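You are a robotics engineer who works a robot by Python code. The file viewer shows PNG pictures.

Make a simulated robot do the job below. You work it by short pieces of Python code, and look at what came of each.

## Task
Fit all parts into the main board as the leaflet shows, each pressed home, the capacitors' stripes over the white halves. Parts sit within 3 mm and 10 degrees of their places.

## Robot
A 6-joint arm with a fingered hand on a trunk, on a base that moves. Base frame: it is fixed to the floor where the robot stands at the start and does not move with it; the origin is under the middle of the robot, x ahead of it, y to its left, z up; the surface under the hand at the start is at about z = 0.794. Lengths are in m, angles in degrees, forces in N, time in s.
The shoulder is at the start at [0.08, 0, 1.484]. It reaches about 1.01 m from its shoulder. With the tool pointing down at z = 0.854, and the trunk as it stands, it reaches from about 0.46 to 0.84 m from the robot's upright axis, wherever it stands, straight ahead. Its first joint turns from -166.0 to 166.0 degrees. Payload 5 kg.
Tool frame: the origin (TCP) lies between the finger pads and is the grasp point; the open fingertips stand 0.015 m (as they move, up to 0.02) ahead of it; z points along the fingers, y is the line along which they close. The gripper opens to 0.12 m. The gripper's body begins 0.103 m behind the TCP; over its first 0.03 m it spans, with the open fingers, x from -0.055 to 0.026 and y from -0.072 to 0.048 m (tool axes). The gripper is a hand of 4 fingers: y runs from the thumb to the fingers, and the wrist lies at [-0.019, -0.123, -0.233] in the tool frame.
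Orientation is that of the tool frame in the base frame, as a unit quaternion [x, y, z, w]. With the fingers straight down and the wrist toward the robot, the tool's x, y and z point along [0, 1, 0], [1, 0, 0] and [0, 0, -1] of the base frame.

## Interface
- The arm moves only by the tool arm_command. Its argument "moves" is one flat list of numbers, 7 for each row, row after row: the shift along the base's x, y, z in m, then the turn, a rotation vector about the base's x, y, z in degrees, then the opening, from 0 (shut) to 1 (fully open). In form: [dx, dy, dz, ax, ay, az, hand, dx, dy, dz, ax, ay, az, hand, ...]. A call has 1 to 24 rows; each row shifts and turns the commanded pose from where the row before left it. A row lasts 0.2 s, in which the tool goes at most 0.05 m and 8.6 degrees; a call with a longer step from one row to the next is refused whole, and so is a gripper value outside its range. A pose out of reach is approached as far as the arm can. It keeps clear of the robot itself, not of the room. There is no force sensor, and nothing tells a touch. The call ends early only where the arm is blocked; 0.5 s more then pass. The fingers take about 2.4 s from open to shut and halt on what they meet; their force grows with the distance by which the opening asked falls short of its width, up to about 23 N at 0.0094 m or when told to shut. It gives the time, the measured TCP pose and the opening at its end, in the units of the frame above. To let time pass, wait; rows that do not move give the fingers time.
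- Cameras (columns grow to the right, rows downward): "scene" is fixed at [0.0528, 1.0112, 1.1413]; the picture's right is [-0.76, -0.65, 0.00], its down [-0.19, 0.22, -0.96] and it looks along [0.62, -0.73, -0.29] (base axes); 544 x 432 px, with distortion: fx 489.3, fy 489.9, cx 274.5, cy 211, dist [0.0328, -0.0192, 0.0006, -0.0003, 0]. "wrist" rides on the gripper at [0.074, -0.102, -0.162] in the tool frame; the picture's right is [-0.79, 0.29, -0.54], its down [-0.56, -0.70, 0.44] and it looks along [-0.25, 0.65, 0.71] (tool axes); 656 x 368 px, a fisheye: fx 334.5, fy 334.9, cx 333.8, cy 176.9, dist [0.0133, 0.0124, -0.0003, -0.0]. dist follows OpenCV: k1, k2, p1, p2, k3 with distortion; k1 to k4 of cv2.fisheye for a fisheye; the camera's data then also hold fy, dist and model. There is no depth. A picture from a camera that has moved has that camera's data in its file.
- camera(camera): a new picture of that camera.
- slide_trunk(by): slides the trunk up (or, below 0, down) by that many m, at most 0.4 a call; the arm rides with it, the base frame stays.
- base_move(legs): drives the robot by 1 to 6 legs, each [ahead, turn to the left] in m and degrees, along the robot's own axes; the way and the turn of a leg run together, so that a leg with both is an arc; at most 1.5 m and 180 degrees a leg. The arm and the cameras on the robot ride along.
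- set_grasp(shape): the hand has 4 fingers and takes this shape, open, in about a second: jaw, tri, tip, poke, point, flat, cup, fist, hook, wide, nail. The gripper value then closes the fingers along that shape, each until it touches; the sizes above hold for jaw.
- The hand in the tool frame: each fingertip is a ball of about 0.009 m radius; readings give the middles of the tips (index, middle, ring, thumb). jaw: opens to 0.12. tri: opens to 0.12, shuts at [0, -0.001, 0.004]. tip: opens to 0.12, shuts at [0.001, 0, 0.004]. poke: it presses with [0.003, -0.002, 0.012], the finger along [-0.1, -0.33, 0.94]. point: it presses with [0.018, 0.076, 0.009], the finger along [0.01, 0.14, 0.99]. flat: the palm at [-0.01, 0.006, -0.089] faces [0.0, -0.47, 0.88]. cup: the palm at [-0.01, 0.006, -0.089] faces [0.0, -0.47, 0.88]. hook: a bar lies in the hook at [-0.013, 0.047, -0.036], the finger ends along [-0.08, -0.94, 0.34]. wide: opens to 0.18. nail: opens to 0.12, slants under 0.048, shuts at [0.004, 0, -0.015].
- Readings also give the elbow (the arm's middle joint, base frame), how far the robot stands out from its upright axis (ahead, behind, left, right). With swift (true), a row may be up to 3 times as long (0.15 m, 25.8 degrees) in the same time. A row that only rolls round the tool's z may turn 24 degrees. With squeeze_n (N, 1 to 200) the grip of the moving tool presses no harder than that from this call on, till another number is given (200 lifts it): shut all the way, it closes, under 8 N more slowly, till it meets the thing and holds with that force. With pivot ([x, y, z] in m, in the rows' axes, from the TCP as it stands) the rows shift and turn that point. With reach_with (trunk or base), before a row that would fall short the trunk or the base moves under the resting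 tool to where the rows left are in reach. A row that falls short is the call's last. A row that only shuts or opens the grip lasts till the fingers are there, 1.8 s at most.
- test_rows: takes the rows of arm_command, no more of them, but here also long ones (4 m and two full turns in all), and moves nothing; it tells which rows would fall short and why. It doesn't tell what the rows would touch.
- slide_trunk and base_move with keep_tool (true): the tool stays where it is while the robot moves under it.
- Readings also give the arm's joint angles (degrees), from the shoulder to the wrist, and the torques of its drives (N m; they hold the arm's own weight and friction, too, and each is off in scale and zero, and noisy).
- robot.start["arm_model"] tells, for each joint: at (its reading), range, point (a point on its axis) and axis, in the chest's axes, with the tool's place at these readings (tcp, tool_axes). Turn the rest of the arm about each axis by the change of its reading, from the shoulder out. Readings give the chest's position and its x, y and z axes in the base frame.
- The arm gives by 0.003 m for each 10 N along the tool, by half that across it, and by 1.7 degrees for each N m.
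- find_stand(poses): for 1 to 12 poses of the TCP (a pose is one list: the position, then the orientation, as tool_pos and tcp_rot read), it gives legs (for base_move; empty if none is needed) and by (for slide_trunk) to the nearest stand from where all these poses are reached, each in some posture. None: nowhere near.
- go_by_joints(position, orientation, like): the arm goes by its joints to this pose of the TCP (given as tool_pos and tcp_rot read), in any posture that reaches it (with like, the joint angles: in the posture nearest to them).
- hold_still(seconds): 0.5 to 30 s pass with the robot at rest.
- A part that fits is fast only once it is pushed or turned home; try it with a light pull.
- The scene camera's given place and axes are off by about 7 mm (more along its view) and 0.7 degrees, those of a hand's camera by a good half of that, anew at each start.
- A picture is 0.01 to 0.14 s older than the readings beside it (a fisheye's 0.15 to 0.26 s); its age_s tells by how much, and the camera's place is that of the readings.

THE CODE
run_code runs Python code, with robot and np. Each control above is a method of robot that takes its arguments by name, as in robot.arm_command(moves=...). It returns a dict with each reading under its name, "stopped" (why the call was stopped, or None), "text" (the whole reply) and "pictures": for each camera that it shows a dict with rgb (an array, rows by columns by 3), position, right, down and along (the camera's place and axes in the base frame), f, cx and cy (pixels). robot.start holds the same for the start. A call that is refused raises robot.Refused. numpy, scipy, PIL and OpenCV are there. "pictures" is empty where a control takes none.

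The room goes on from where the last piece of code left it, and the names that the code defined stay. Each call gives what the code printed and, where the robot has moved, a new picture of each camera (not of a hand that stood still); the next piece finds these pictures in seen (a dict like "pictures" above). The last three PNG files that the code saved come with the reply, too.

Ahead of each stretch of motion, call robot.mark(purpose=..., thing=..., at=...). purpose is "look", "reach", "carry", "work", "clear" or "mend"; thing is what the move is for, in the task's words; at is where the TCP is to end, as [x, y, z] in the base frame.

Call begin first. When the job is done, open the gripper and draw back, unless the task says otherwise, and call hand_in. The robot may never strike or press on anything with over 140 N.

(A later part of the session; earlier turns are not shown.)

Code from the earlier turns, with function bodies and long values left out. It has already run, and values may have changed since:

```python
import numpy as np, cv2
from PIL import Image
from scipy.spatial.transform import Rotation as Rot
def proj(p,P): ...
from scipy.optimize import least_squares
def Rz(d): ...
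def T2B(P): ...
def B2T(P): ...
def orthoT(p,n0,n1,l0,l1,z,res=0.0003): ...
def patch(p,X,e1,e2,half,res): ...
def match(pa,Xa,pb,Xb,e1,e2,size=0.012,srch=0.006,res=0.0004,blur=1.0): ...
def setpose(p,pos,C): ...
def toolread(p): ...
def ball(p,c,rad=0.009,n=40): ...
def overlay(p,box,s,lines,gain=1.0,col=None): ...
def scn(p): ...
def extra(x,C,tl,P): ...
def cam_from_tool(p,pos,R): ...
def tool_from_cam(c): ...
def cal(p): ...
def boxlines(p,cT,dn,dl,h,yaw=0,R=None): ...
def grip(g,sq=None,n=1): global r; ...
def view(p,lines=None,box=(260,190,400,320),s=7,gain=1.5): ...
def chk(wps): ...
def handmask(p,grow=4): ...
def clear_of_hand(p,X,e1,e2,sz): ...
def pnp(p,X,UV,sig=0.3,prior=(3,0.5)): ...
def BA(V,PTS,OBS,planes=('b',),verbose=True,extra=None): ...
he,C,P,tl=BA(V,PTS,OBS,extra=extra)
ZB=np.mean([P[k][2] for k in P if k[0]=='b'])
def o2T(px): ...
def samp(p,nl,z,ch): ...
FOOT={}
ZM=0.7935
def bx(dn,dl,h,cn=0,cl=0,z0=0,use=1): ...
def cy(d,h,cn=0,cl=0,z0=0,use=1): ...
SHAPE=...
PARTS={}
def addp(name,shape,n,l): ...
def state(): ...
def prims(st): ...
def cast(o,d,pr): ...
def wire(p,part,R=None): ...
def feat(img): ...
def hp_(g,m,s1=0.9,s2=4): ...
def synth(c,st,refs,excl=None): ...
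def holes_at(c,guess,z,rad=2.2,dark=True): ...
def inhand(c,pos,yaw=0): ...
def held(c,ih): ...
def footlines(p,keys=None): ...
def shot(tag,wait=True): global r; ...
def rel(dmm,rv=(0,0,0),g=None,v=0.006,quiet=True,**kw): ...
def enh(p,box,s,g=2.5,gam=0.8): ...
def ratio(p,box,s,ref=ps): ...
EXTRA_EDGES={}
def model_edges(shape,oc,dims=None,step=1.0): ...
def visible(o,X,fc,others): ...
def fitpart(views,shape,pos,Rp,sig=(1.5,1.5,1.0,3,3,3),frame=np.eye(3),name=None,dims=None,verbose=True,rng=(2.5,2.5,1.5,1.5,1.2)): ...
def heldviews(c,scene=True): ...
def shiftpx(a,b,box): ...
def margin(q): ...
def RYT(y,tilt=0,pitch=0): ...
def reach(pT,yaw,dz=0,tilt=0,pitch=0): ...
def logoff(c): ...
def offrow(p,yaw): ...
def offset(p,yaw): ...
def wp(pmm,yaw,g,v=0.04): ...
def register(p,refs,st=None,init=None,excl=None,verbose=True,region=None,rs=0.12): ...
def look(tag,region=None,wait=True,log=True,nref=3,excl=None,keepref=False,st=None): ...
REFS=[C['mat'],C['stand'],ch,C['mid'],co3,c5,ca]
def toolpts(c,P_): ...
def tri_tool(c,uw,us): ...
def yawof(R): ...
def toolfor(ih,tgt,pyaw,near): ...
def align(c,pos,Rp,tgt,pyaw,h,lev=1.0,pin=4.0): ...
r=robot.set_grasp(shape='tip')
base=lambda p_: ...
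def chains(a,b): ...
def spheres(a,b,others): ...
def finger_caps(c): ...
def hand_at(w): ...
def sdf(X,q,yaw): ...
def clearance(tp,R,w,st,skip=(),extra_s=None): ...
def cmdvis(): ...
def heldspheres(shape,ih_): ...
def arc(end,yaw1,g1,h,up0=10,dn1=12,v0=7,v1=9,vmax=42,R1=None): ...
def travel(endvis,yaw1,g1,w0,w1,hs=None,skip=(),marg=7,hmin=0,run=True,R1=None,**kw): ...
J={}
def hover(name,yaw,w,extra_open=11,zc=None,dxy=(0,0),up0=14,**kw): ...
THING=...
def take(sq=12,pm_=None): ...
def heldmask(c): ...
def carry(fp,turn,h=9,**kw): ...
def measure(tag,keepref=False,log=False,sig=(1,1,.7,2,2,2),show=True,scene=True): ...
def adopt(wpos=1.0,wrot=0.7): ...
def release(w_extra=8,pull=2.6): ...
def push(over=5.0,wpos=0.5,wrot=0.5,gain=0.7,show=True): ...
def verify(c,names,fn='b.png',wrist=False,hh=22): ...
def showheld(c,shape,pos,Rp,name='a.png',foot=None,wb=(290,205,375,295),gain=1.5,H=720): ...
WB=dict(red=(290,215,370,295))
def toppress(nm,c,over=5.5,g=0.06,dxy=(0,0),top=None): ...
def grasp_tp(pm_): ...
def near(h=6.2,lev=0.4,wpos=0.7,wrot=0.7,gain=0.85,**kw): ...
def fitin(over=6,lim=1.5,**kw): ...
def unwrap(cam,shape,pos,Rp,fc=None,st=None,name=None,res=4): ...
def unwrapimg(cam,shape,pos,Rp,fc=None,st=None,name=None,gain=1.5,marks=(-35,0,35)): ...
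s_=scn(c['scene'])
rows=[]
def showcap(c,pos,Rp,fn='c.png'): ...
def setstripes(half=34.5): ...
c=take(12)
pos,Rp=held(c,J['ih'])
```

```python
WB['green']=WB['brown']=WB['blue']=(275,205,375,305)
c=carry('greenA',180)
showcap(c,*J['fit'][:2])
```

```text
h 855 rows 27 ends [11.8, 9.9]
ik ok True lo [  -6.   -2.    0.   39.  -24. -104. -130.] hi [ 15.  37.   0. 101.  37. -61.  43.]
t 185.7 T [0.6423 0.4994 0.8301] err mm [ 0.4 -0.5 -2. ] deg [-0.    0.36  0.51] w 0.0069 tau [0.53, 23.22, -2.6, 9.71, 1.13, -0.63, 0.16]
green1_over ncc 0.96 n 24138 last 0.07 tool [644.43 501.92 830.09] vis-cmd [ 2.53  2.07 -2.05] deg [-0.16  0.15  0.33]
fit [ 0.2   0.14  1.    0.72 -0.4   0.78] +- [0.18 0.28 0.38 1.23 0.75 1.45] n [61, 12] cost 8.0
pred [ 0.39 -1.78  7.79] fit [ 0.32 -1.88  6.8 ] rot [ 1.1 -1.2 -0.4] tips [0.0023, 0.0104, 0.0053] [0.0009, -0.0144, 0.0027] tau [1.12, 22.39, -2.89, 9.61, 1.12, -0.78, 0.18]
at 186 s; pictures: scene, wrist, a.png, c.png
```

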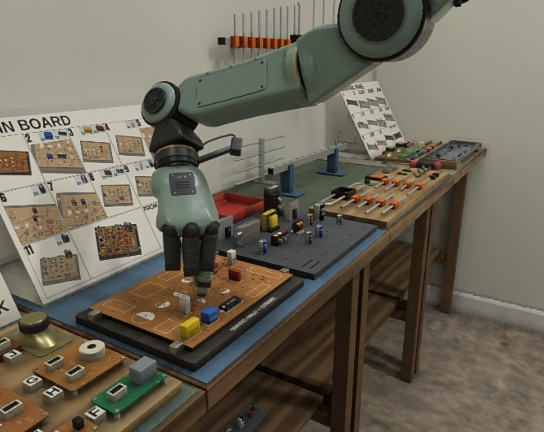

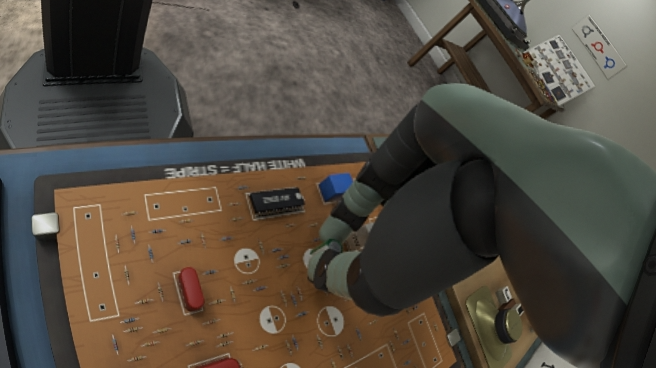

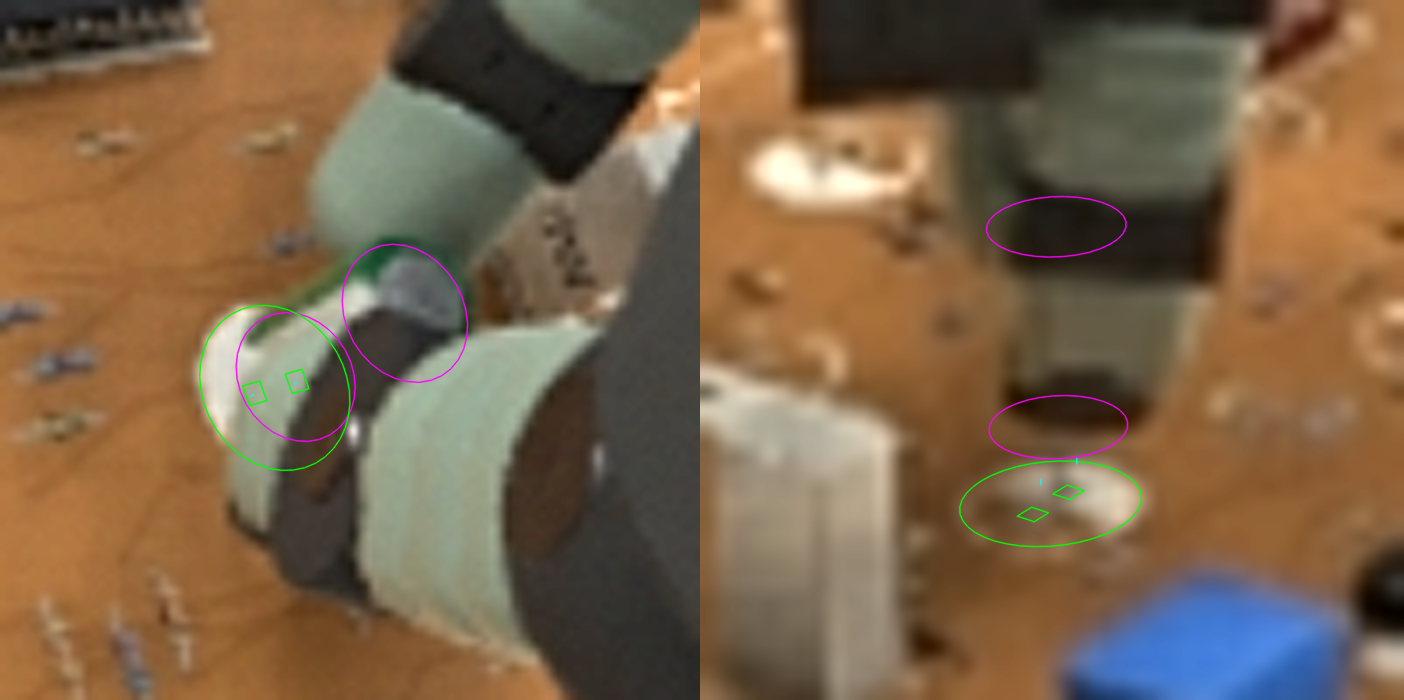

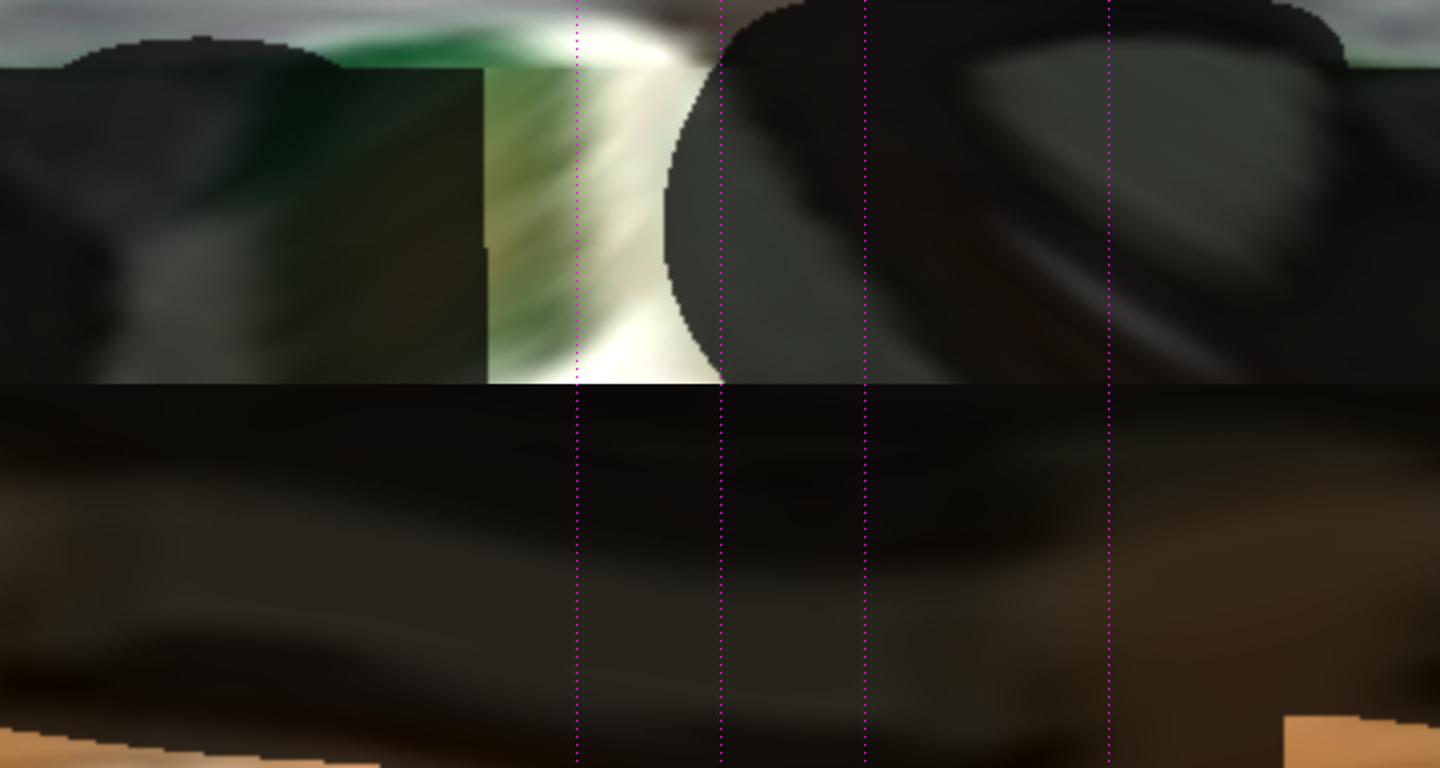

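```python
DISC={'green':0.66,'brown':0.66,'blue':0.67,'big':0.7}
def setstripes(half=34.5):
    for sh in ['green','brown','blue','big']:
        q=SHAPE[sh][0]; rad=q[5]/2; Ht=q[4]; E=[]
        for a in np.radians([90-half,90+half]):
            u=np.array([np.cos(a),np.sin(a),0]); zz=np.linspace(2.5,Ht-1.5,int(Ht))
            E.append((u*rad+np.c_[0*zz,0*zz,zz],np.tile([0,0,1.],(len(zz),1))))
            rr=np.linspace(0.76,0.92,5)*rad; E.append((rr[:,None]*u+[0,0,Ht],np.tile(u,(5,1))))
        t=np.radians(np.linspace(90+half+8,450-half-8,int(rad*8))); E.append((np.c_[np.cos(t),np.sin(t),0*t]*rad*DISC[sh]+[0,0,Ht],np.c_[-np.sin(t),np.cos(t),0*t]))
        EXTRA_EDGES[sh]=E
setstripes()
def capview(c,shape,pos,Rp,box,s=10,gain=1.8,fc=None):
    o=B2T(c['position'])*1000; oc=Rp.T@(o-pos); Pm,Tm=model_edges(shape,oc); sh=SHAPE[shape]
    own=[('s',(q[0],q[1],q[2],q[3]+.15,q[4]-.15,q[5]-.3,q[6]-.3,1),0) for q in sh]
    d=Pm-oc; D=np.linalg.norm(d,axis=1); T,I=cast(oc,d/D[:,None],own); ok=T>D-0.05; X=pos+Pm@Rp.T
    if fc is not None: ok&=visible(o,X,fc,None)
    im=overlay(c,box,s,[],gain); u=(proj(c,T2B(X[ok]/1000))-box[:2]+0.5)*s-0.5
    for p_ in u: cv2.circle(im,(int(p_[0]*16),int(p_[1]*16)),20,(255,0,255),-1,cv2.LINE_AA,4)
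    return im
ims=[]; pm0=PARTS['green1']['p']
for c,(pos,Rp),sg in((J['hover'],(J['pm'],np.eye(3)),(.6,.6,.3,.2,.2,.5)),(J['grip'],held(J['grip'],J['ih']),(1,1,.3,1.5,1.5,2)),(J['c'],J['pred'],(1,.4,.4,2,2,8))):
    o=fitpart(heldviews(c,c is J['hover']),'green',pos,Rp,sig=sg,frame=c['tR'],name='green1')
    print('in hand',(c['tR'].T@(o[0]-c['tp'])).round(2))
    ims.append(capview(c,'green',o[0],o[1],(295,228,350,283),9,fc=finger_caps(c)))
Image.fromarray(np.hstack(ims)).save('a.png'); print(o[0]-J['tgt'],np.degrees(Rot.from_matrix(o[1]@Rz(-180)).as_rotvec()))
```

```text
fit [-0.5   0.41 -0.19  0.01 -0.07 -0.16] +- [0.12 0.16 0.26 0.19 0.19 0.47] n [120, 99] cost 21.9
in hand [-0.38  0.05 36.72]
fit [-0.16  0.29 -0.11  0.23 -0.21 -1.02] +- [0.15 0.22 0.29 0.92 0.68 1.29] n [99] cost 11.2
in hand [ 0.85 -1.43 18.81]
fit [ 0.1   0.75 -0.58  1.55 -0.15 -2.05] +- [0.17 0.24 0.34 1.2  0.78 1.48] n [90] cost 12.5
in hand [ 1.12 -1.24 18.34]
[ 0.019343   -1.52340538  8.36690388] [ 0.41586514 -1.58249728  2.39892819]
at 186 s; pictures: a.png
```

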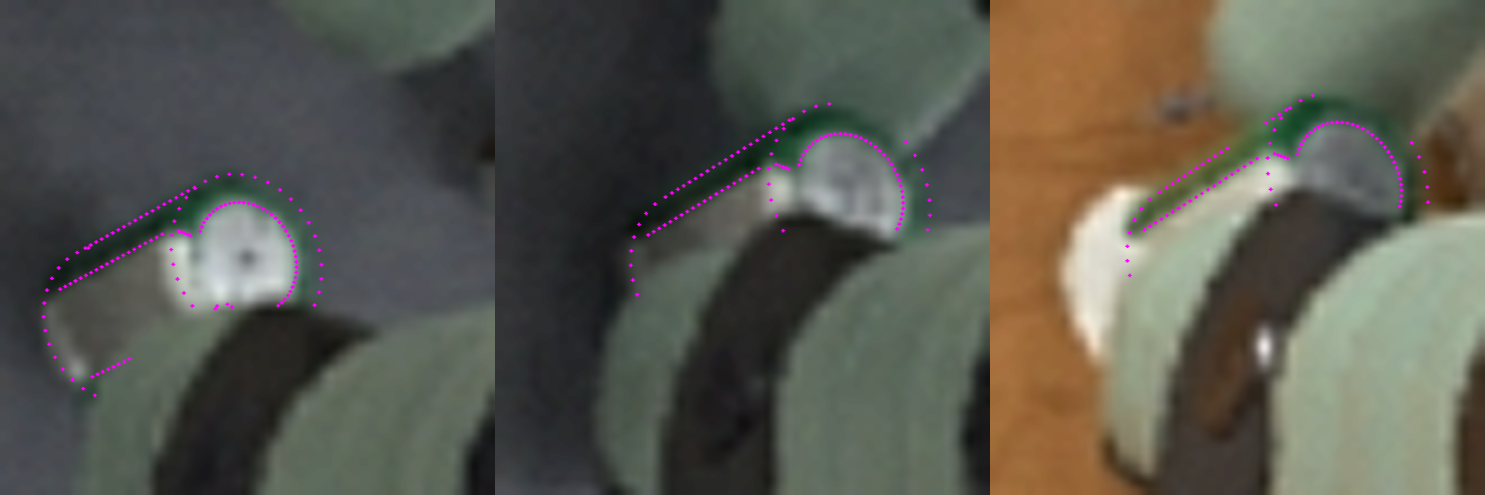

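```python
J['fit']=o
CAPS=('green','brown','blue','big')
def measure(tag,keepref=False,log=False,sig=(1,1,.7,2,2,2),show=True,scene=True):
    c=look(J['name']+'_'+tag,excl=heldmask(J['hover']),keepref=keepref,log=log); pos,Rp=held(c,J['ih']); sh=J['shape']
    if sh in CAPS: sig=(sig[0],min(sig[1],.5),sig[2]*.7,sig[3],sig[4],sig[5]*3)
    o=fitpart(heldviews(c,scene),sh,pos,Rp,sig=sig,frame=c['tR'],name=J['name']); J['c']=c; J['fit']=o; J['pred']=(pos,Rp)
    print('pred',(pos-J['tgt']).round(2),'fit',(o[0]-J['tgt']).round(2),'rot',np.degrees(Rot.from_matrix(o[1]@Rz(-J['turn'])).as_rotvec()).round(1),'tips',c['tips'][0],c['tips'][3],'tau',r['joint torques'])
    if show:
        showheld(c,sh,o[0],o[1],foot=J['fp'],wb=WB.get(sh,(285,205,375,305)),gain=1.8)
        if sh in CAPS:
            a=np.array(Image.open('a.png')); u=proj(c,T2B((o[0]+[0,0,SHAPE[sh][0][4]/2])/1000))[0].round().astype(int); k=35 if sh!='big' else 50
            b=cv2.resize(capview(c,sh,o[0],o[1],(u[0]-k,u[1]-k,u[0]+k,u[1]+k),10,fc=finger_caps(c)),(a.shape[0],a.shape[0]),interpolation=cv2.INTER_AREA)
            Image.fromarray(np.hstack([b,a])).save('a.png')
    return c
near(show=True,wpos=0.85)
```

```text
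align [ 0.08  1.62 -2.09] [-0.3  0.5 -1.8]
green1_near ncc 0.99 n 24467 last 0.02 tool [644.83 503.82 827.8 ] vis-cmd [ 2.86  2.6  -2.25] deg [-0.12  0.22  0.21]
fit [ 0.09  0.17 -0.29 -0.1   1.53 -1.05] +- [0.16 0.22 0.3  1.03 0.75 1.43] n [92, 7] cost 12.6
pred [0.24 0.26 6.  ] fit [-0.19  0.12  6.3 ] rot [-0.5  0.5  0.9] tips [0.0023, 0.0104, 0.0053] [0.0009, -0.0144, 0.0027] tau [1.16, 23.21, -2.53, 9.76, 1.19, -0.67, 0.15]
at 187 s; pictures: scene, wrist
```

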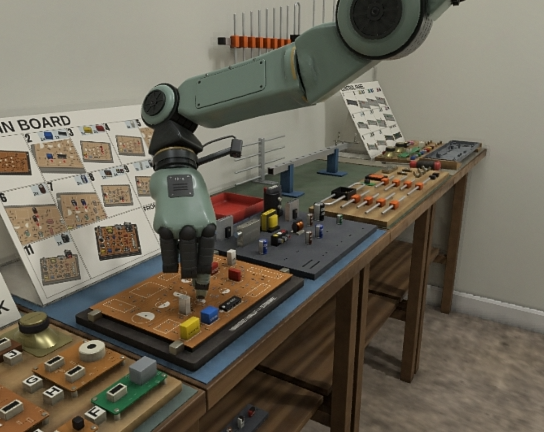

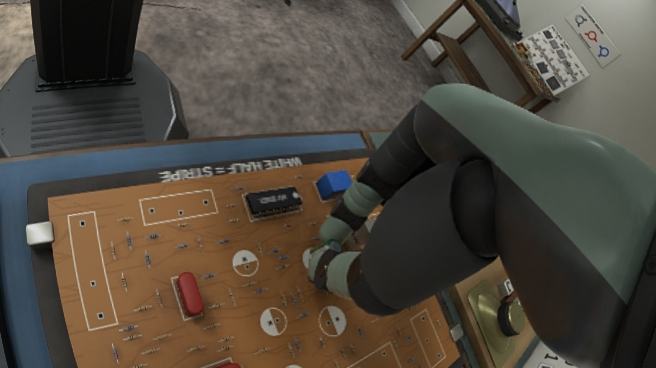

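```python
def measure(tag,keepref=False,log=False,sig=(1,1,.7,2,2,2),show=True,scene=True):
    c=look(J['name']+'_'+tag,excl=heldmask(J['hover']),keepref=keepref,log=log); pos,Rp=held(c,J['ih']); sh=J['shape']
    if sh in CAPS: sig=(sig[0],min(sig[1],.5),sig[2]*.7,sig[3],sig[4],sig[5]*3)
    o=fitpart(heldviews(c,scene),sh,pos,Rp,sig=sig,frame=c['tR'],name=J['name']); J['c']=c; J['fit']=o; J['pred']=(pos,Rp)
    print('pred',(pos-J['tgt']).round(2),'fit',(o[0]-J['tgt']).round(2),'rot',np.degrees(Rot.from_matrix(o[1]@Rz(-J['turn'])).as_rotvec()).round(1),'tips',c['tips'][0],c['tips'][3],'tau',r['joint torques'])
    if show:
        showheld(c,sh,o[0],o[1],foot=J['fp'],wb=WB.get(sh,(285,205,375,305)),gain=1.8)
        if sh in CAPS:
            u=proj(c,T2B((o[0]+[0,0,SHAPE[sh][0][4]/2])/1000))[0].round().astype(int); k=35 if sh!='big' else 50
            Image.fromarray(capview(c,sh,o[0],o[1],(u[0]-k,u[1]-k,u[0]+k,u[1]+k),8,fc=finger_caps(c))).save('c.png')
    return c
push(over=6,gain=0.75)
```

```text
last corr [-0.02 -0.19 -0.7 ] [ 0.   0.  -0.4]
green1_home ncc 0.98 n 24865 last 0.02 tool [646.45 504.83 825.41] vis-cmd [4.49 3.75 7.51] deg [-0.05  0.09  0.11]
fit [ 0.16  0.22 -1.29 -0.43  6.11 -0.04] +- [0.25 0.36 0.56 0.9  0.7  1.39] n [93] cost 16.2
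pred [1.67 1.23 3.76] fit [0.43 0.45 5.12] rot [-3.9  4.5 -0. ] tips [0.0021, 0.0105, 0.005] [-0.0004, -0.0156, 0.0033] tau [1.13, 14.52, -3.18, 6.28, -0.27, 1.67, -0.26]
spring 9.8 mm
at 190 s; pictures: scene, wrist, a.png, c.png
```

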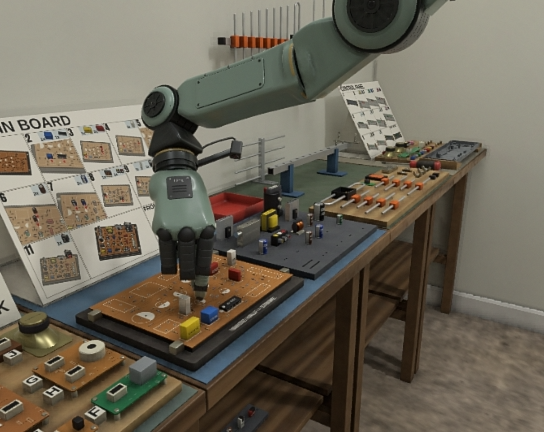

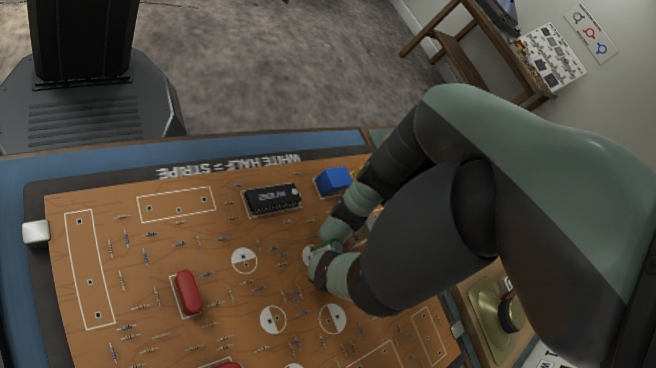

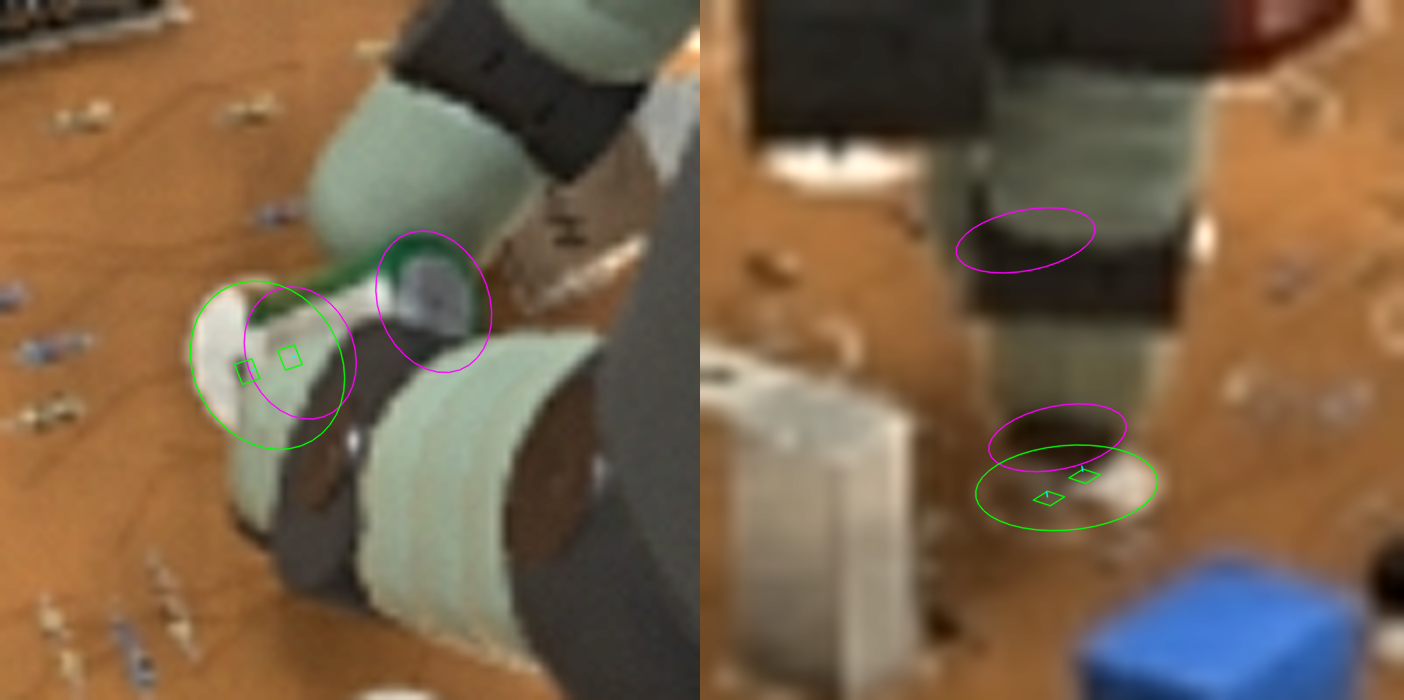

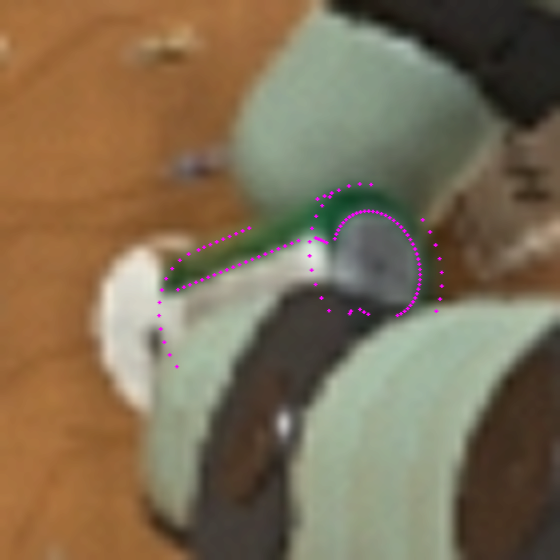

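```python
robot.mark(purpose='mend',thing=THING['green'],at=[float(x) for x in T2B((J['c']['tp']+[0,0,3])/1000)])
J['stuck']=J['c']
rel([0,0,12.2],v=0.004)
c=measure('back',sig=(1,1,.7,5,6,2))
print(len(REFS),[x.get('tag') for x in REFS]); print(C.keys())
```

```text
green1_back ncc 0.98 n 24321 last 0.02 tool [645.01 504.01 827.75] vis-cmd [ 3.06  2.92 -2.35] deg [-0.12  0.26  0.12]
fit [ 0.14 -0.1  -0.24  0.79  2.77 -1.93] +- [0.18 0.26 0.39 1.03 0.68 1.4 ] n [94, 3] cost 9.4
pred [0.18 0.38 6.1 ] fit [-0.14 -0.31  6.35] rot [-2.5  1.4  1.9] tips [0.0021, 0.0105, 0.005] [-0.0004, -0.0156, 0.0033] tau [0.8, 23.79, -3.14, 9.79, 1.15, -0.54, 0.1]
21 ['mat', 'stand', 'relay_hover', 'mid', 'relay_over3', 'relay_done', 'ic_hover', 'ic_over', 'yellow_hover', 'yellow_over', 'red1_hover', 'red1_over', 'red1_done', 'red2_hover', 'red2_over', 'white1_hover', 'white1_over', 'white2_hover', 'white2_over', 'green1_hover', 'green1_over']
dict_keys(['stand', 'mid', 'L1', 'mat', 'scene', 'over'])
at 191 s; pictures: scene, wrist, a.png, c.png
```

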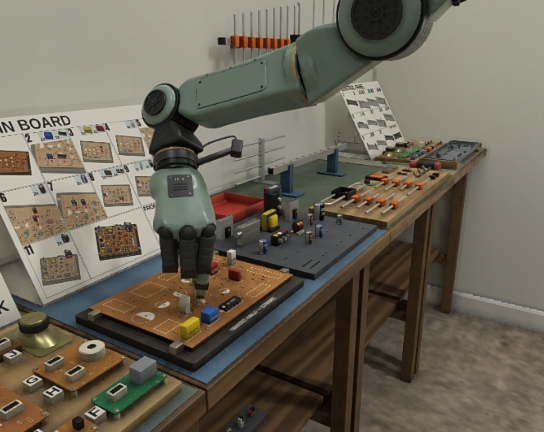

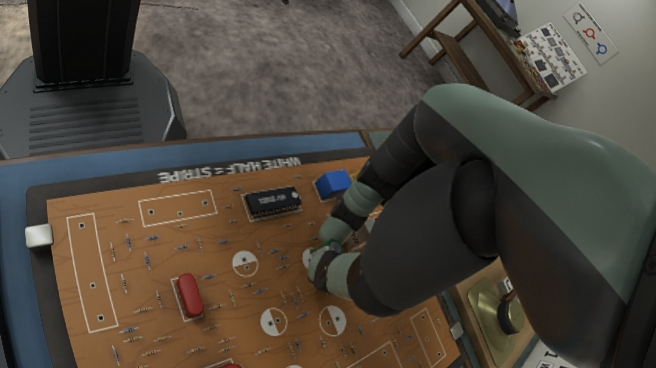

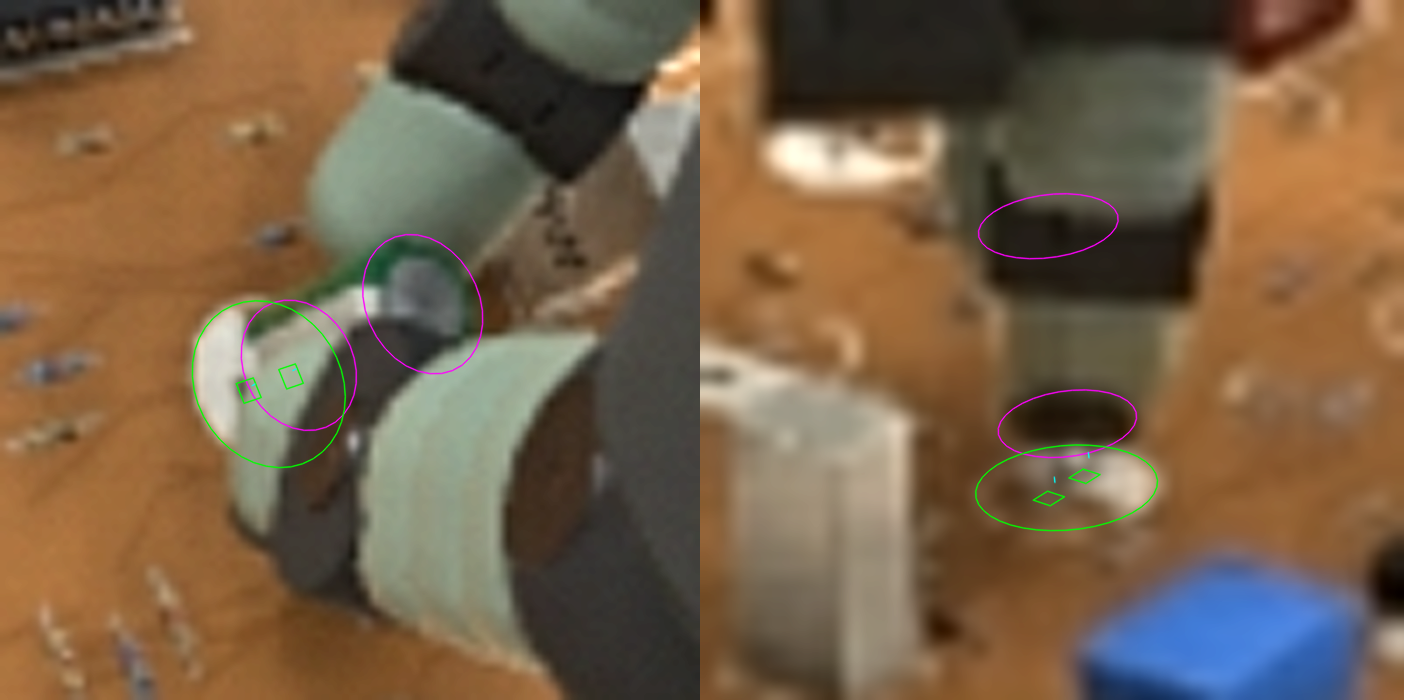

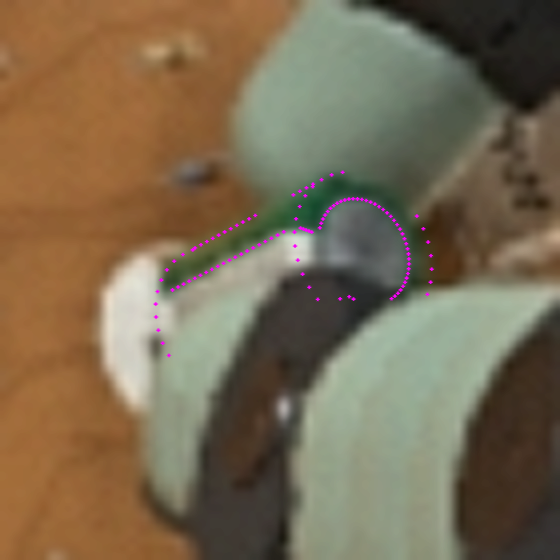

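```python
RF={x['tag']:x for x in REFS}
f=FOOT['greenA']; ims=[]
for t in ['mid','relay_done','ic_over','yellow_over','red1_over','red2_over','white1_over','white2_over']:
    cam=RF[t]; im=orthoT(cam,(f[0]-11)/1000,(f[0]+11)/1000,(f[1]-11)/1000,(f[1]+11)/1000,ZB,0.0000625)[:350,:350].copy()
    for s in(-2.5,2.5): cv2.drawMarker(im,(int(176-s*16),176),(255,0,255),cv2.MARKER_CROSS,8,1)
    cv2.circle(im,(176,176),int(8.2*16),(0,255,0),1); cv2.putText(im,t,(3,15),0,0.5,(255,255,255)); ims.append(im)
Image.fromarray(np.vstack([np.hstack(ims[:4]),np.hstack(ims[4:])])).save('b.png')
for t in ['mid','white2_over','yellow_over','relay_done','ic_over']:
    print(t,(holes_at(RF[t],[f[:2]+[0,2.5],f[:2]-[0,2.5]],ZB,1.7)-f[:2]).round(2).tolist())
```

```text
mid [[0.31, 2.59], [-0.03, -2.4]]
white2_over [[-0.19, 2.77], [-0.19, -2.35]]
yellow_over [[0.58, 2.06], [-0.79, -0.53]]
relay_done [[0.72, 2.6], [0.06, -2.3]]
ic_over [[0.05, 2.67], [-0.2, -2.11]]
at 191 s; pictures: b.png
```

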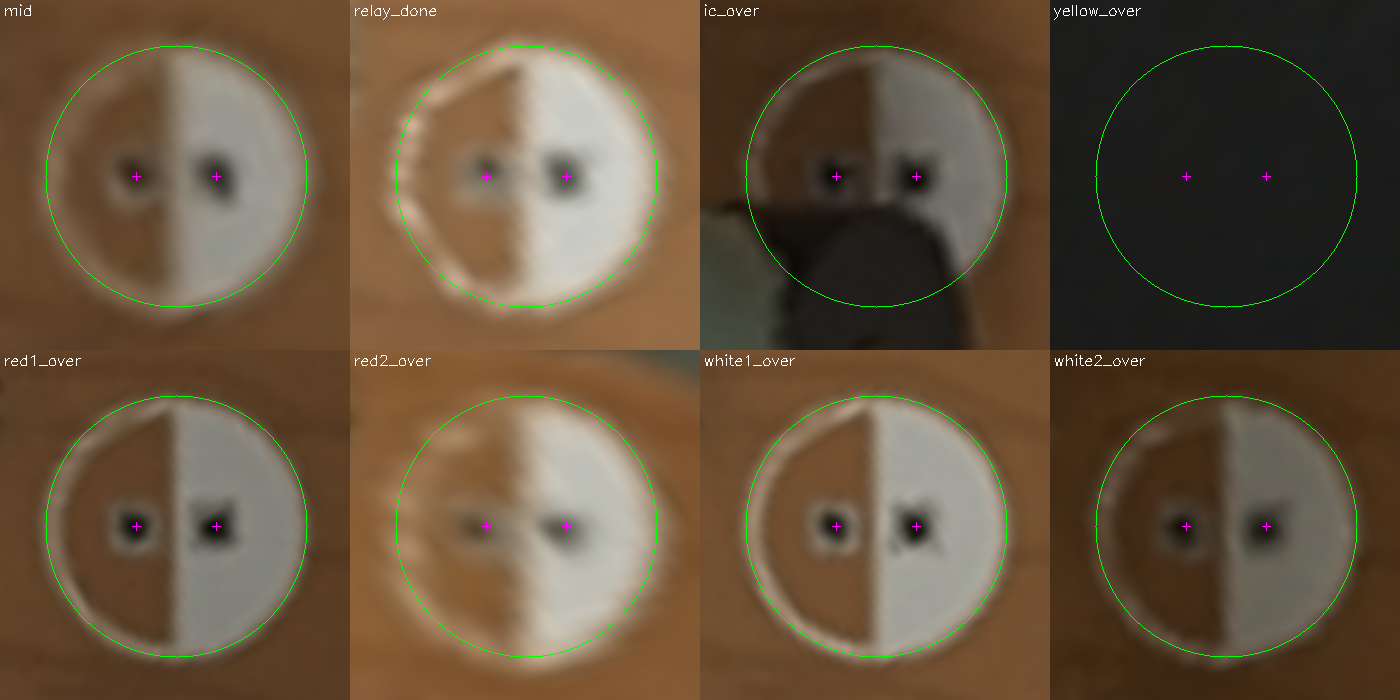

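```python
c=J['c']
for fp in ['greenB','brownB','blueB','brownA']:
    f=FOOT[fp]; s=3.75 if 'blue' in fp else 2.5
    ax=np.array([1,0]) if fp in('greenB','blueA') else np.array([0,1])
    print(fp,[ (holes_at(cc,[f[:2]+ax*s,f[:2]-ax*s],ZB,1.7).mean(0)-f[:2]).round(2).tolist() for cc in (c,J['stuck'],RF['green1_over'],RF['red1_over'],RF['white1_over'])])
print('in hand now',c['tR'].T@(J['fit'][0]-c['tp']))
MV=[t for t in RF if t.endswith('hover') or t in('mat','stand','mid')]+['green1_grip']; RF['green1_grip']=J['grip']
rows=[]
for nm in ['green1','brown1','blue1','blue2']:
    v=PARTS[nm]; Ht=SHAPE[v['shape']][0][4]; ims=[]
    for t in MV:
        im=orthoT(RF[t],(v['p'][0]-11)/1000,(v['p'][0]+11)/1000,(v['p'][1]-11)/1000,(v['p'][1]+11)/1000,ZM+Ht/1000,0.00018)[:120,:120].copy()
        cv2.circle(im,(61,61),int(SHAPE[v['shape']][0][5]/2*0.66/0.18),(255,0,255),1); cv2.putText(im,t,(1,10),0,0.35,(255,255,0)); ims.append(im)
    rows.append(np.hstack(ims))
Image.fromarray(np.vstack(rows)).save('b.png')
```

```text
greenB [[-0.21, -0.1], [-0.19, -0.14], [-0.2, -0.15], [-0.23, -0.04], [-0.24, -0.1]]
brownB [[-0.05, -0.06], [-0.11, 0.02], [-0.14, 0.04], [-0.11, 0.22], [-0.11, 0.14]]
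blueB [[-0.02, 0.09], [-0.03, 0.19], [0.08, 0.25], [-0.01, 0.28], [-0.02, 0.28]]
code26:16: RuntimeWarning: invalid value encountered in divide
  bg=np.percentile(v[rr>rad],60); w=np.maximum(bg-v-0.15*(bg-v.min()),0)*(rr<rad); q=(nl*w[:,None]).sum(0)/w.sum()
brownA [[nan, nan], [nan, nan], [nan, nan], [0.01, 0.23], [-0.03, 0.13]]
in hand now [ 2.02666896 -1.47589203 18.03471121]
at 191 s; pictures: b.png
```

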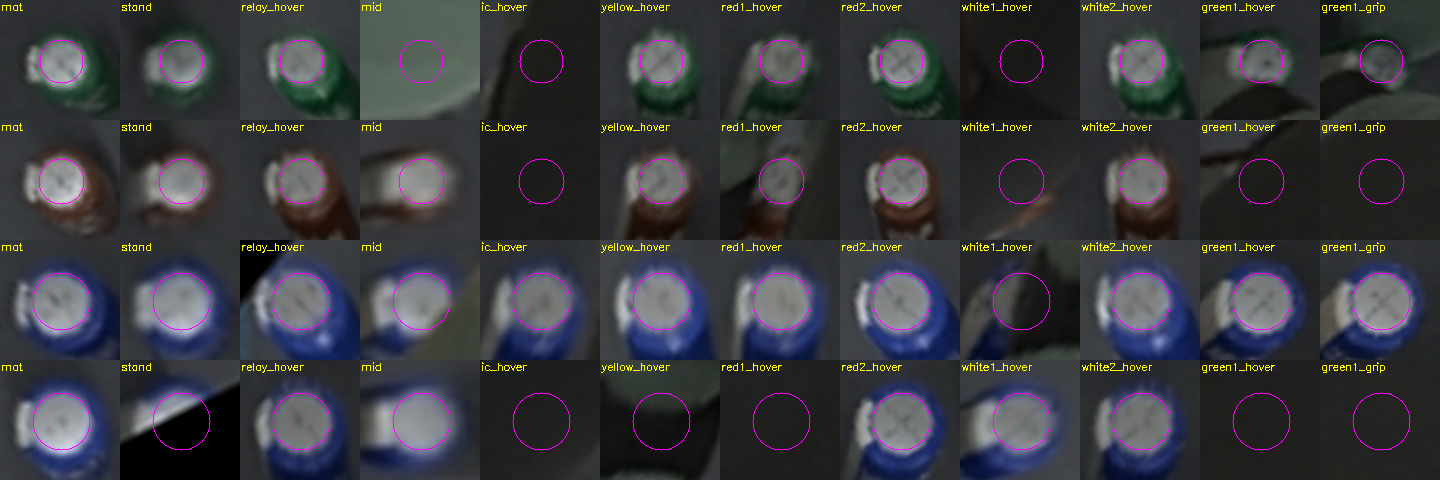

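```python
def discpts(cam,ctr,rad,a0=135,a1=405,rg=1.3):
    a=np.radians(np.arange(a0,a1,6)); u=np.c_[np.cos(a),np.sin(a),0*a]; rr=np.arange(rad-rg,rad+rg,0.05); G=np.sqrt(cam['rgb'].astype(np.float32)+8)
    X=ctr+u[:,None]*rr[None,:,None]; uv=proj(cam,T2B(X.reshape(-1,3)/1000)).reshape(len(a),len(rr),2).astype(np.float32)
    pr=cv2.remap(G,uv[...,0],uv[...,1],cv2.INTER_CUBIC); g=(pr[:,:-10]-pr[:,10:]).sum(2); j=g.argmax(1); ok=(j>0)&(j<g.shape[1]-1)&(g.max(1)>1.5)
    return (ctr+u*rr[5:-5][j][:,None])[ok]
def circfit(P):
    s=least_squares(lambda x:np.hypot(P[:,0]-x[0],P[:,1]-x[1])-x[2],[*P[:,:2].mean(0),4],loss='soft_l1',f_scale=0.15); return s.x,np.sqrt(2*s.cost/len(P))
USE={'green1':['mat','stand','relay_hover','yellow_hover','red1_hover','red2_hover','white2_hover','green1_hover','green1_grip'],
 'brown1':['mat','stand','relay_hover','yellow_hover','red2_hover','white2_hover'],'blue1':['mat','stand','relay_hover','ic_hover','yellow_hover','red1_hover','red2_hover','white2_hover','green1_hover','green1_grip'],'blue2':['mat','relay_hover','mid','red2_hover','white1_hover','white2_hover']}
for nm,ts in USE.items():
    v=PARTS[nm]; q=SHAPE[v['shape']][0]; ctr=v['p']+[0,0,q[4]]; A=[];b=[]
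    for t in ts:
        P_=discpts(RF[t],ctr,q[5]/2*0.66); x,e=circfit(P_); o=B2T(RF[t]['position'])*1000; d=(o-ctr); k=d[:2]/d[2]
        print(nm,t,(x[:2]-ctr[:2]).round(2),'r %.2f e %.2f n %d'%(x[2],e,len(P_)),'k',k.round(2))
        if t!='green1_grip' or nm!='green1': A+=[[1,0,-k[0]],[0,1,-k[1]]]; b+=list(x[:2]-ctr[:2])
    print('=>',np.linalg.lstsq(np.array(A),np.array(b),rcond=None)[0].round(2))
```

```text
green1 mat [-0.39 -0.03] r 4.47 e 0.13 n 44 k [-0.18 -0.36]
green1 stand [-0.24 -0.02] r 4.61 e 0.16 n 40 k [-0.07  0.05]
green1 relay_hover [ 0.08 -0.06] r 4.28 e 0.16 n 45 k [-0.78 -0.61]
green1 yellow_hover [ 0.11 -0.51] r 4.43 e 0.17 n 43 k [-0.84 -0.04]
green1 red1_hover [ 0.04 -0.49] r 4.35 e 0.13 n 36 k [-0.81  0.36]
green1 red2_hover [-0.29 -0.37] r 4.42 e 0.11 n 45 k [-0.54 -0.34]
green1 white2_hover [-0.06 -0.34] r 4.35 e 0.14 n 43 k [-0.8 -0.3]
green1 green1_hover [ 0.04 -0.81] r 4.16 e 0.17 n 38 k [-0.1   0.68]
green1 green1_grip [-0.43 -0.44] r 3.60 e 0.23 n 34 k [-0.12  0.75]
=> [-0.3  -0.36  0.42]
brown1 mat [-0.05  0.2 ] r 4.59 e 0.13 n 44 k [-0.18 -0.22]
brown1 stand [-0.16  0.02] r 4.75 e 0.16 n 44 k [-0.07  0.16]
brown1 relay_hover [0.19 0.12] r 4.64 e 0.17 n 45 k [-0.8  -0.39]
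brown1 yellow_hover [ 0.21 -0.36] r 4.47 e 0.17 n 44 k [-0.86  0.21]
brown1 red2_hover [ 0.05 -0.34] r 4.56 e 0.11 n 45 k [-0.55 -0.09]
brown1 white2_hover [ 0.12 -0.21] r 4.62 e 0.14 n 44 k [-0.82 -0.06]
=> [-0.2  -0.13  0.46]
blue1 mat [-0.55  0.4 ] r 5.60 e 0.15 n 41 k [-0.33 -0.49]
blue1 stand [-0.38  0.22] r 5.81 e 0.21 n 39 k [-0.19 -0.05]
blue1 relay_hover [-0.07  0.56] r 5.62 e 0.14 n 42 k [-1.08 -0.86]
blue1 ic_hover [0.14 0.11] r 5.69 e 0.22 n 42 k [-1.16  0.4 ]
blue1 yellow_hover [0.1  0.45] r 5.62 e 0.17 n 45 k [-1.15 -0.29]
blue1 red1_hover [0.02 0.16] r 5.76 e 0.21 n 44 k [-1.13  0.13]
blue1 red2_hover [-0.28  0.37] r 5.58 e 0.13 n 45 k [-0.85 -0.61]
blue1 white2_hover [0.09 0.39] r 5.64 e 0.14 n 45 k [-1.1  -0.55]
blue1 green1_hover [-0.38 -0.07] r 5.59 e 0.12 n 45 k [-0.39  0.45]
blue1 green1_grip [-0.31 -0.13] r 5.59 e 0.11 n 45 k [-0.44  0.5 ]
=> [-0.55  0.18  0.49]
blue2 mat [-0.39  0.19] r 5.75 e 0.17 n 42 k [-0.18 -0.08]
blue2 relay_hover [-0.29  0.03] r 5.54 e 0.18 n 45 k [-0.81 -0.14]
blue2 mid [-0.16 -0.05] r 5.86 e 0.19 n 38 k [-0.14  0.94]
blue2 red2_hover [-0.3  -0.07] r 5.66 e 0.12 n 45 k [-0.56  0.18]
blue2 white1_hover [-0.19 -0.21] r 5.62 e 0.21 n 44 k [-0.53  1.19]
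blue2 white2_hover [-0.37 -0.01] r 5.70 e 0.18 n 44 k [-0.82  0.19]
=> [-0.35  0.03  0.13]
at 191 s; pictures: none, as the robot has not moved
```

```python
CAPM={'green':dict(R=6.25,H=20.3,rt=1.0,rb=1.0,z0=0.,rd=4.35,hd=20.45,half=34.5),'brown':dict(R=6.5,H=25.3,rt=1.0,rb=1.0,z0=0.,rd=4.55,hd=25.45,half=34.5),
      'blue':dict(R=8,H=25.5,rt=1.2,rb=1.2,z0=0.,rd=5.6,hd=25.65,half=34.5),'big':dict(R=12.5,H=36.5,rt=1.8,rb=1.8,z0=0.,rd=8.75,hd=36.65,half=34.5)}
def cap_edges(m,oc,dens=1.0,lab=False):
    R_,H_=m['R'],m['H']; P_=[];T_=[];K=[]
    v=oc-[0,0,H_/2]; v=v/np.linalg.norm(v); a0=np.arctan2(v[1],v[0]); n0=int(round(R_*3*dens))
    for k,(aa,rho,zc) in enumerate(((a0+np.linspace(np.pi/2+.12,1.5*np.pi-.12,n0),m['rt'],H_-m['rt']),(a0+np.linspace(-np.pi/2+.12,np.pi/2-.12,n0),m['rb'],m['z0']+m['rb']))):
        u=np.c_[np.cos(aa),np.sin(aa),0*aa]; ph=np.arctan2(-(u@v),v[2]); n=u*np.cos(ph)[:,None]+np.sin(ph)[:,None]*[0,0,1]
        P_.append(u*(R_-rho)+[0,0,zc]+rho*n); T_.append(np.cross(n,v)); K+=[k]*n0
    nz=int(round(round(SH0(m))*dens)); zz=np.linspace(2.0,H_-1.8,nz); da=np.arccos(R_/np.linalg.norm(oc[:2])) if np.linalg.norm(oc[:2])>R_ else np.pi/2
    for a in(a0+da,a0-da): P_.append(np.c_[np.full(nz,R_*np.cos(a)),np.full(nz,R_*np.sin(a)),zz]); T_.append(np.tile([0,0,1.],(nz,1))); K+=[2]*nz
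    for a in np.radians([90-m['half'],90+m['half']]):
        u=np.array([np.cos(a),np.sin(a),0])
        if u@v>0.12: P_.append(u*R_+np.c_[0*zz,0*zz,zz]); T_.append(np.tile([0,0,1.],(nz,1))); K+=[3]*nz
        rr=np.linspace(m['rd']+0.5,R_-m['rt']*0.5,3); P_.append(rr[:,None]*u+[0,0,H_-0.05]); T_.append(np.tile(u,(3,1))); K+=[4]*3
    nd=int(round(R_*7*dens)); t=np.radians(np.linspace(90+43,450-43,nd)); P_.append(np.c_[np.cos(t),np.sin(t),0*t]*m['rd']+[0,0,m['hd']]); T_.append(np.c_[-np.sin(t),np.cos(t),0*t]); K+=[5]*nd
    T_=np.vstack(T_); T_/=np.linalg.norm(T_,axis=1)[:,None]
    return (np.vstack(P_),T_,np.array(K)) if lab else (np.vstack(P_),T_)
SH0=lambda m: 20 if m['R']<6.35 else 25 if m['R']<10 else 36
def edge_resid(c,X,Tw,rg=1.5):
    u=proj(c,T2B(X/1000)); tg=proj(c,T2B((X+0.1*Tw)/1000))-u; ln=np.linalg.norm(tg,axis=1); tg/=ln[:,None]; nr=np.c_[-tg[:,1],tg[:,0]]
    ss=np.arange(-rg-0.5,rg+0.51,0.1); G=np.sqrt(c['rgb'].astype(np.float32)+8); prof=0
    for tt in(-1,0,1):
        q=u[:,None]+nr[:,None]*ss[None,:,None]+tg[:,None]*tt*0.8; prof=prof+cv2.remap(G,q[...,0].astype(np.float32),q[...,1].astype(np.float32),cv2.INTER_CUBIC)/3
    g=np.linalg.norm(prof[:,10:]-prof[:,:-10],axis=2); s2=ss[5:-5]; j=(g*np.exp(-0.5*(s2/(rg*1.2))**2)).argmax(1)
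    for _ in range(6):
        ar=np.arange(len(j)); jl=np.maximum(j-1,0); jr=np.minimum(j+1,len(s2)-1); j=np.where(g[ar,jl]>g[ar,j],jl,np.where(g[ar,jr]>g[ar,j],jr,j))
    gm=g[np.arange(len(j)),j]; w=np.clip((gm-0.35)/1.2,0,1)*(j>0)*(j<len(s2)-1); return u+nr*s2[j][:,None],nr,w
PM0={'green1':np.array([630.66,234.06,793.5])}
def calibcap(nm,ts,keys=('rt','rb','H','rd','hd','half')):
    sh=PARTS[nm]['shape']; m=dict(CAPM[sh]); p0=PARTS[nm]['p'].copy(); x=np.r_[-0.3,-0.1,[m[k] for k in keys]]; x0=x.copy()
    for it in range(4):
        mm=dict(m,**dict(zip(keys,x[2:]))); pos=p0+[x[0],x[1],0]; data=[]
        for t in ts:
            c=RF[t]; o=B2T(c['position'])*1000; Pm,Tm,K=cap_edges(mm,o-pos,lab=True); ut,nr,w=edge_resid(c,pos+Pm,Tm)
            if 'tips' in c: w=w*visible(o,pos+Pm,finger_caps(c),None)
            data.append((c,o-pos,ut,nr,w,K))
        def f(x,parts=False):
            mm=dict(m,**dict(zip(keys,x[2:]))); pos=p0+[x[0],x[1],0]; res=[]
            for c,oc,ut,nr,w,K in data:
                Pm,_=cap_edges(mm,oc)
                if len(Pm)!=len(w): res.append(w*0); continue
                e=((proj(c,T2B((pos+Pm)/1000))-ut)*nr).sum(1)/0.4; res.append(w*np.sign(e)*np.sqrt(2*np.log1p(e*e/2)))
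            return np.concatenate(res+[(x-x0)/np.r_[1,1,[3 if k=='half' else 1 for k in keys]]])
        x=least_squares(f,x).x
    print(nm,x[:2].round(2),dict(zip(keys,x[2:].round(2)))); return x
for nm in USE: calibcap(nm,[t for t in USE[nm] if t not in('stand','mid') and not(nm=='green1' and t=='green1_grip')],('rt','rb','H','rd','hd','half','R') if nm!='green1' else ('rt','rb','H','rd','hd','half'))
```

```text
Traceback (most recent call last):
  File "code92", line 46, in <module>
    for nm in USE: calibcap(nm,[t for t in USE[nm] if t not in('stand','mid') and not(nm=='green1' and t=='green1_grip')],('rt','rb','H','rd','hd','half','R') if nm!='green1' else ('rt','rb','H','rd','hd','half'))
                   ~~~~~~~~^^^^^^^^^^^^^^^^^^^^^^^^^^^^^^^^^^^^^^^^^^^^^^^^^^^^^^^^^^^^^^^^^^^^^^^^^^^^^^^^^^^^^^^^^^^^^^^^^^^^^^^^^^^^^^^^^^^^^^^^^^^^^^^^^^^^^^^^^^^^^^^^^^^^^^^^^^^^^^^^^^^^^^^^^^^^^^^^^^^^^^^^^^
  File "code92", line 35, in calibcap
    if 'tips' in c: w=w*visible(o,pos+Pm,finger_caps(c),None)
                                         ~~~~~~~~~~~^^^
  File "code61", line 14, in finger_caps
    t=np.array(c['tips'])*1000; s=spheres(t[0],t[3],t[1:3]); return c['tp']+s[:,:3]@c['tR'].T,s[:,3]+0.3
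                                                                    ~^^^^^^
KeyError: 'tp'
at 191 s; pictures: none, as the robot has not moved
```

```python
def calibcap(nm,ts,keys=('rt','rb','H','rd','hd','half')):
    sh=PARTS[nm]['shape']; m=dict(CAPM[sh]); p0=PARTS[nm]['p'].copy(); x=np.r_[-0.3,-0.1,[m[k] for k in keys]]; x0=x.copy()
    for it in range(4):
        mm=dict(m,**dict(zip(keys,x[2:]))); pos=p0+[x[0],x[1],0]; data=[]
        for t in ts:
            c=RF[t]; o=B2T(c['position'])*1000; Pm,Tm,K=cap_edges(mm,o-pos,lab=True); ut,nr,w=edge_resid(c,pos+Pm,Tm)
            if 'tp' in c: w=w*visible(o,pos+Pm,finger_caps(c),None)
            data.append((c,o-pos,ut,nr,w,K))
        def f(x,parts=False):
            m2=dict(m,**dict(zip(keys,x[2:]))); pos=p0+[x[0],x[1],0]; res=[]
            for c,oc,ut,nr,w,K in data:
                Pm,_=cap_edges(m2,oc)
                if len(Pm)!=len(w): res.append(w*0+w); continue
                e=((proj(c,T2B((pos+Pm)/1000))-ut)*nr).sum(1)/0.4; res.append(w*np.sign(e)*np.sqrt(2*np.log1p(e*e/2)))
            return np.concatenate(res+[(x-x0)/np.r_[1,1,[3 if k=='half' else 1 for k in keys]]])
        x=least_squares(f,x).x
    print(nm,x[:2].round(2),{k:round(float(v),2) for k,v in zip(keys,x[2:])}); return x
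for nm in USE: calibcap(nm,[t for t in USE[nm] if t not in('stand','mid') and not(nm=='green1' and t=='green1_grip')],('rt','rb','H','rd','hd','half','R'))
ims=[]
for nm,t in (('green1','green1_hover'),('green1','red1_hover'),('blue1','green1_grip'),('brown1','yellow_hover')):
    c=RF[t]; v=PARTS[nm]; u=proj(c,T2B((v['p']+[0,0,11])/1000))[0].round().astype(int); ims.append(overlay(c,(u[0]-24,u[1]-24,u[0]+24,u[1]+24),8,[],2.0))
Image.fromarray(np.hstack(ims)).save('b.png')
```

```text
green1 [-0.34 -0.19] {'rt': 1.01, 'rb': 0.99, 'H': 20.29, 'rd': 4.38, 'hd': 20.45, 'half': 34.5, 'R': 6.21}
brown1 [-0.3 -0.1] {'rt': 1.0, 'rb': 1.0, 'H': 25.3, 'rd': 4.55, 'hd': 25.45, 'half': 34.5, 'R': 6.5}
blue1 [-0.43  0.15] {'rt': 1.17, 'rb': 1.18, 'H': 25.54, 'rd': 5.57, 'hd': 25.66, 'half': 34.48, 'R': 7.93}
blue2 [-0.32  0.05] {'rt': 1.17, 'rb': 1.17, 'H': 25.51, 'rd': 5.63, 'hd': 25.46, 'half': 34.47, 'R': 7.93}
at 191 s; pictures: b.png
```

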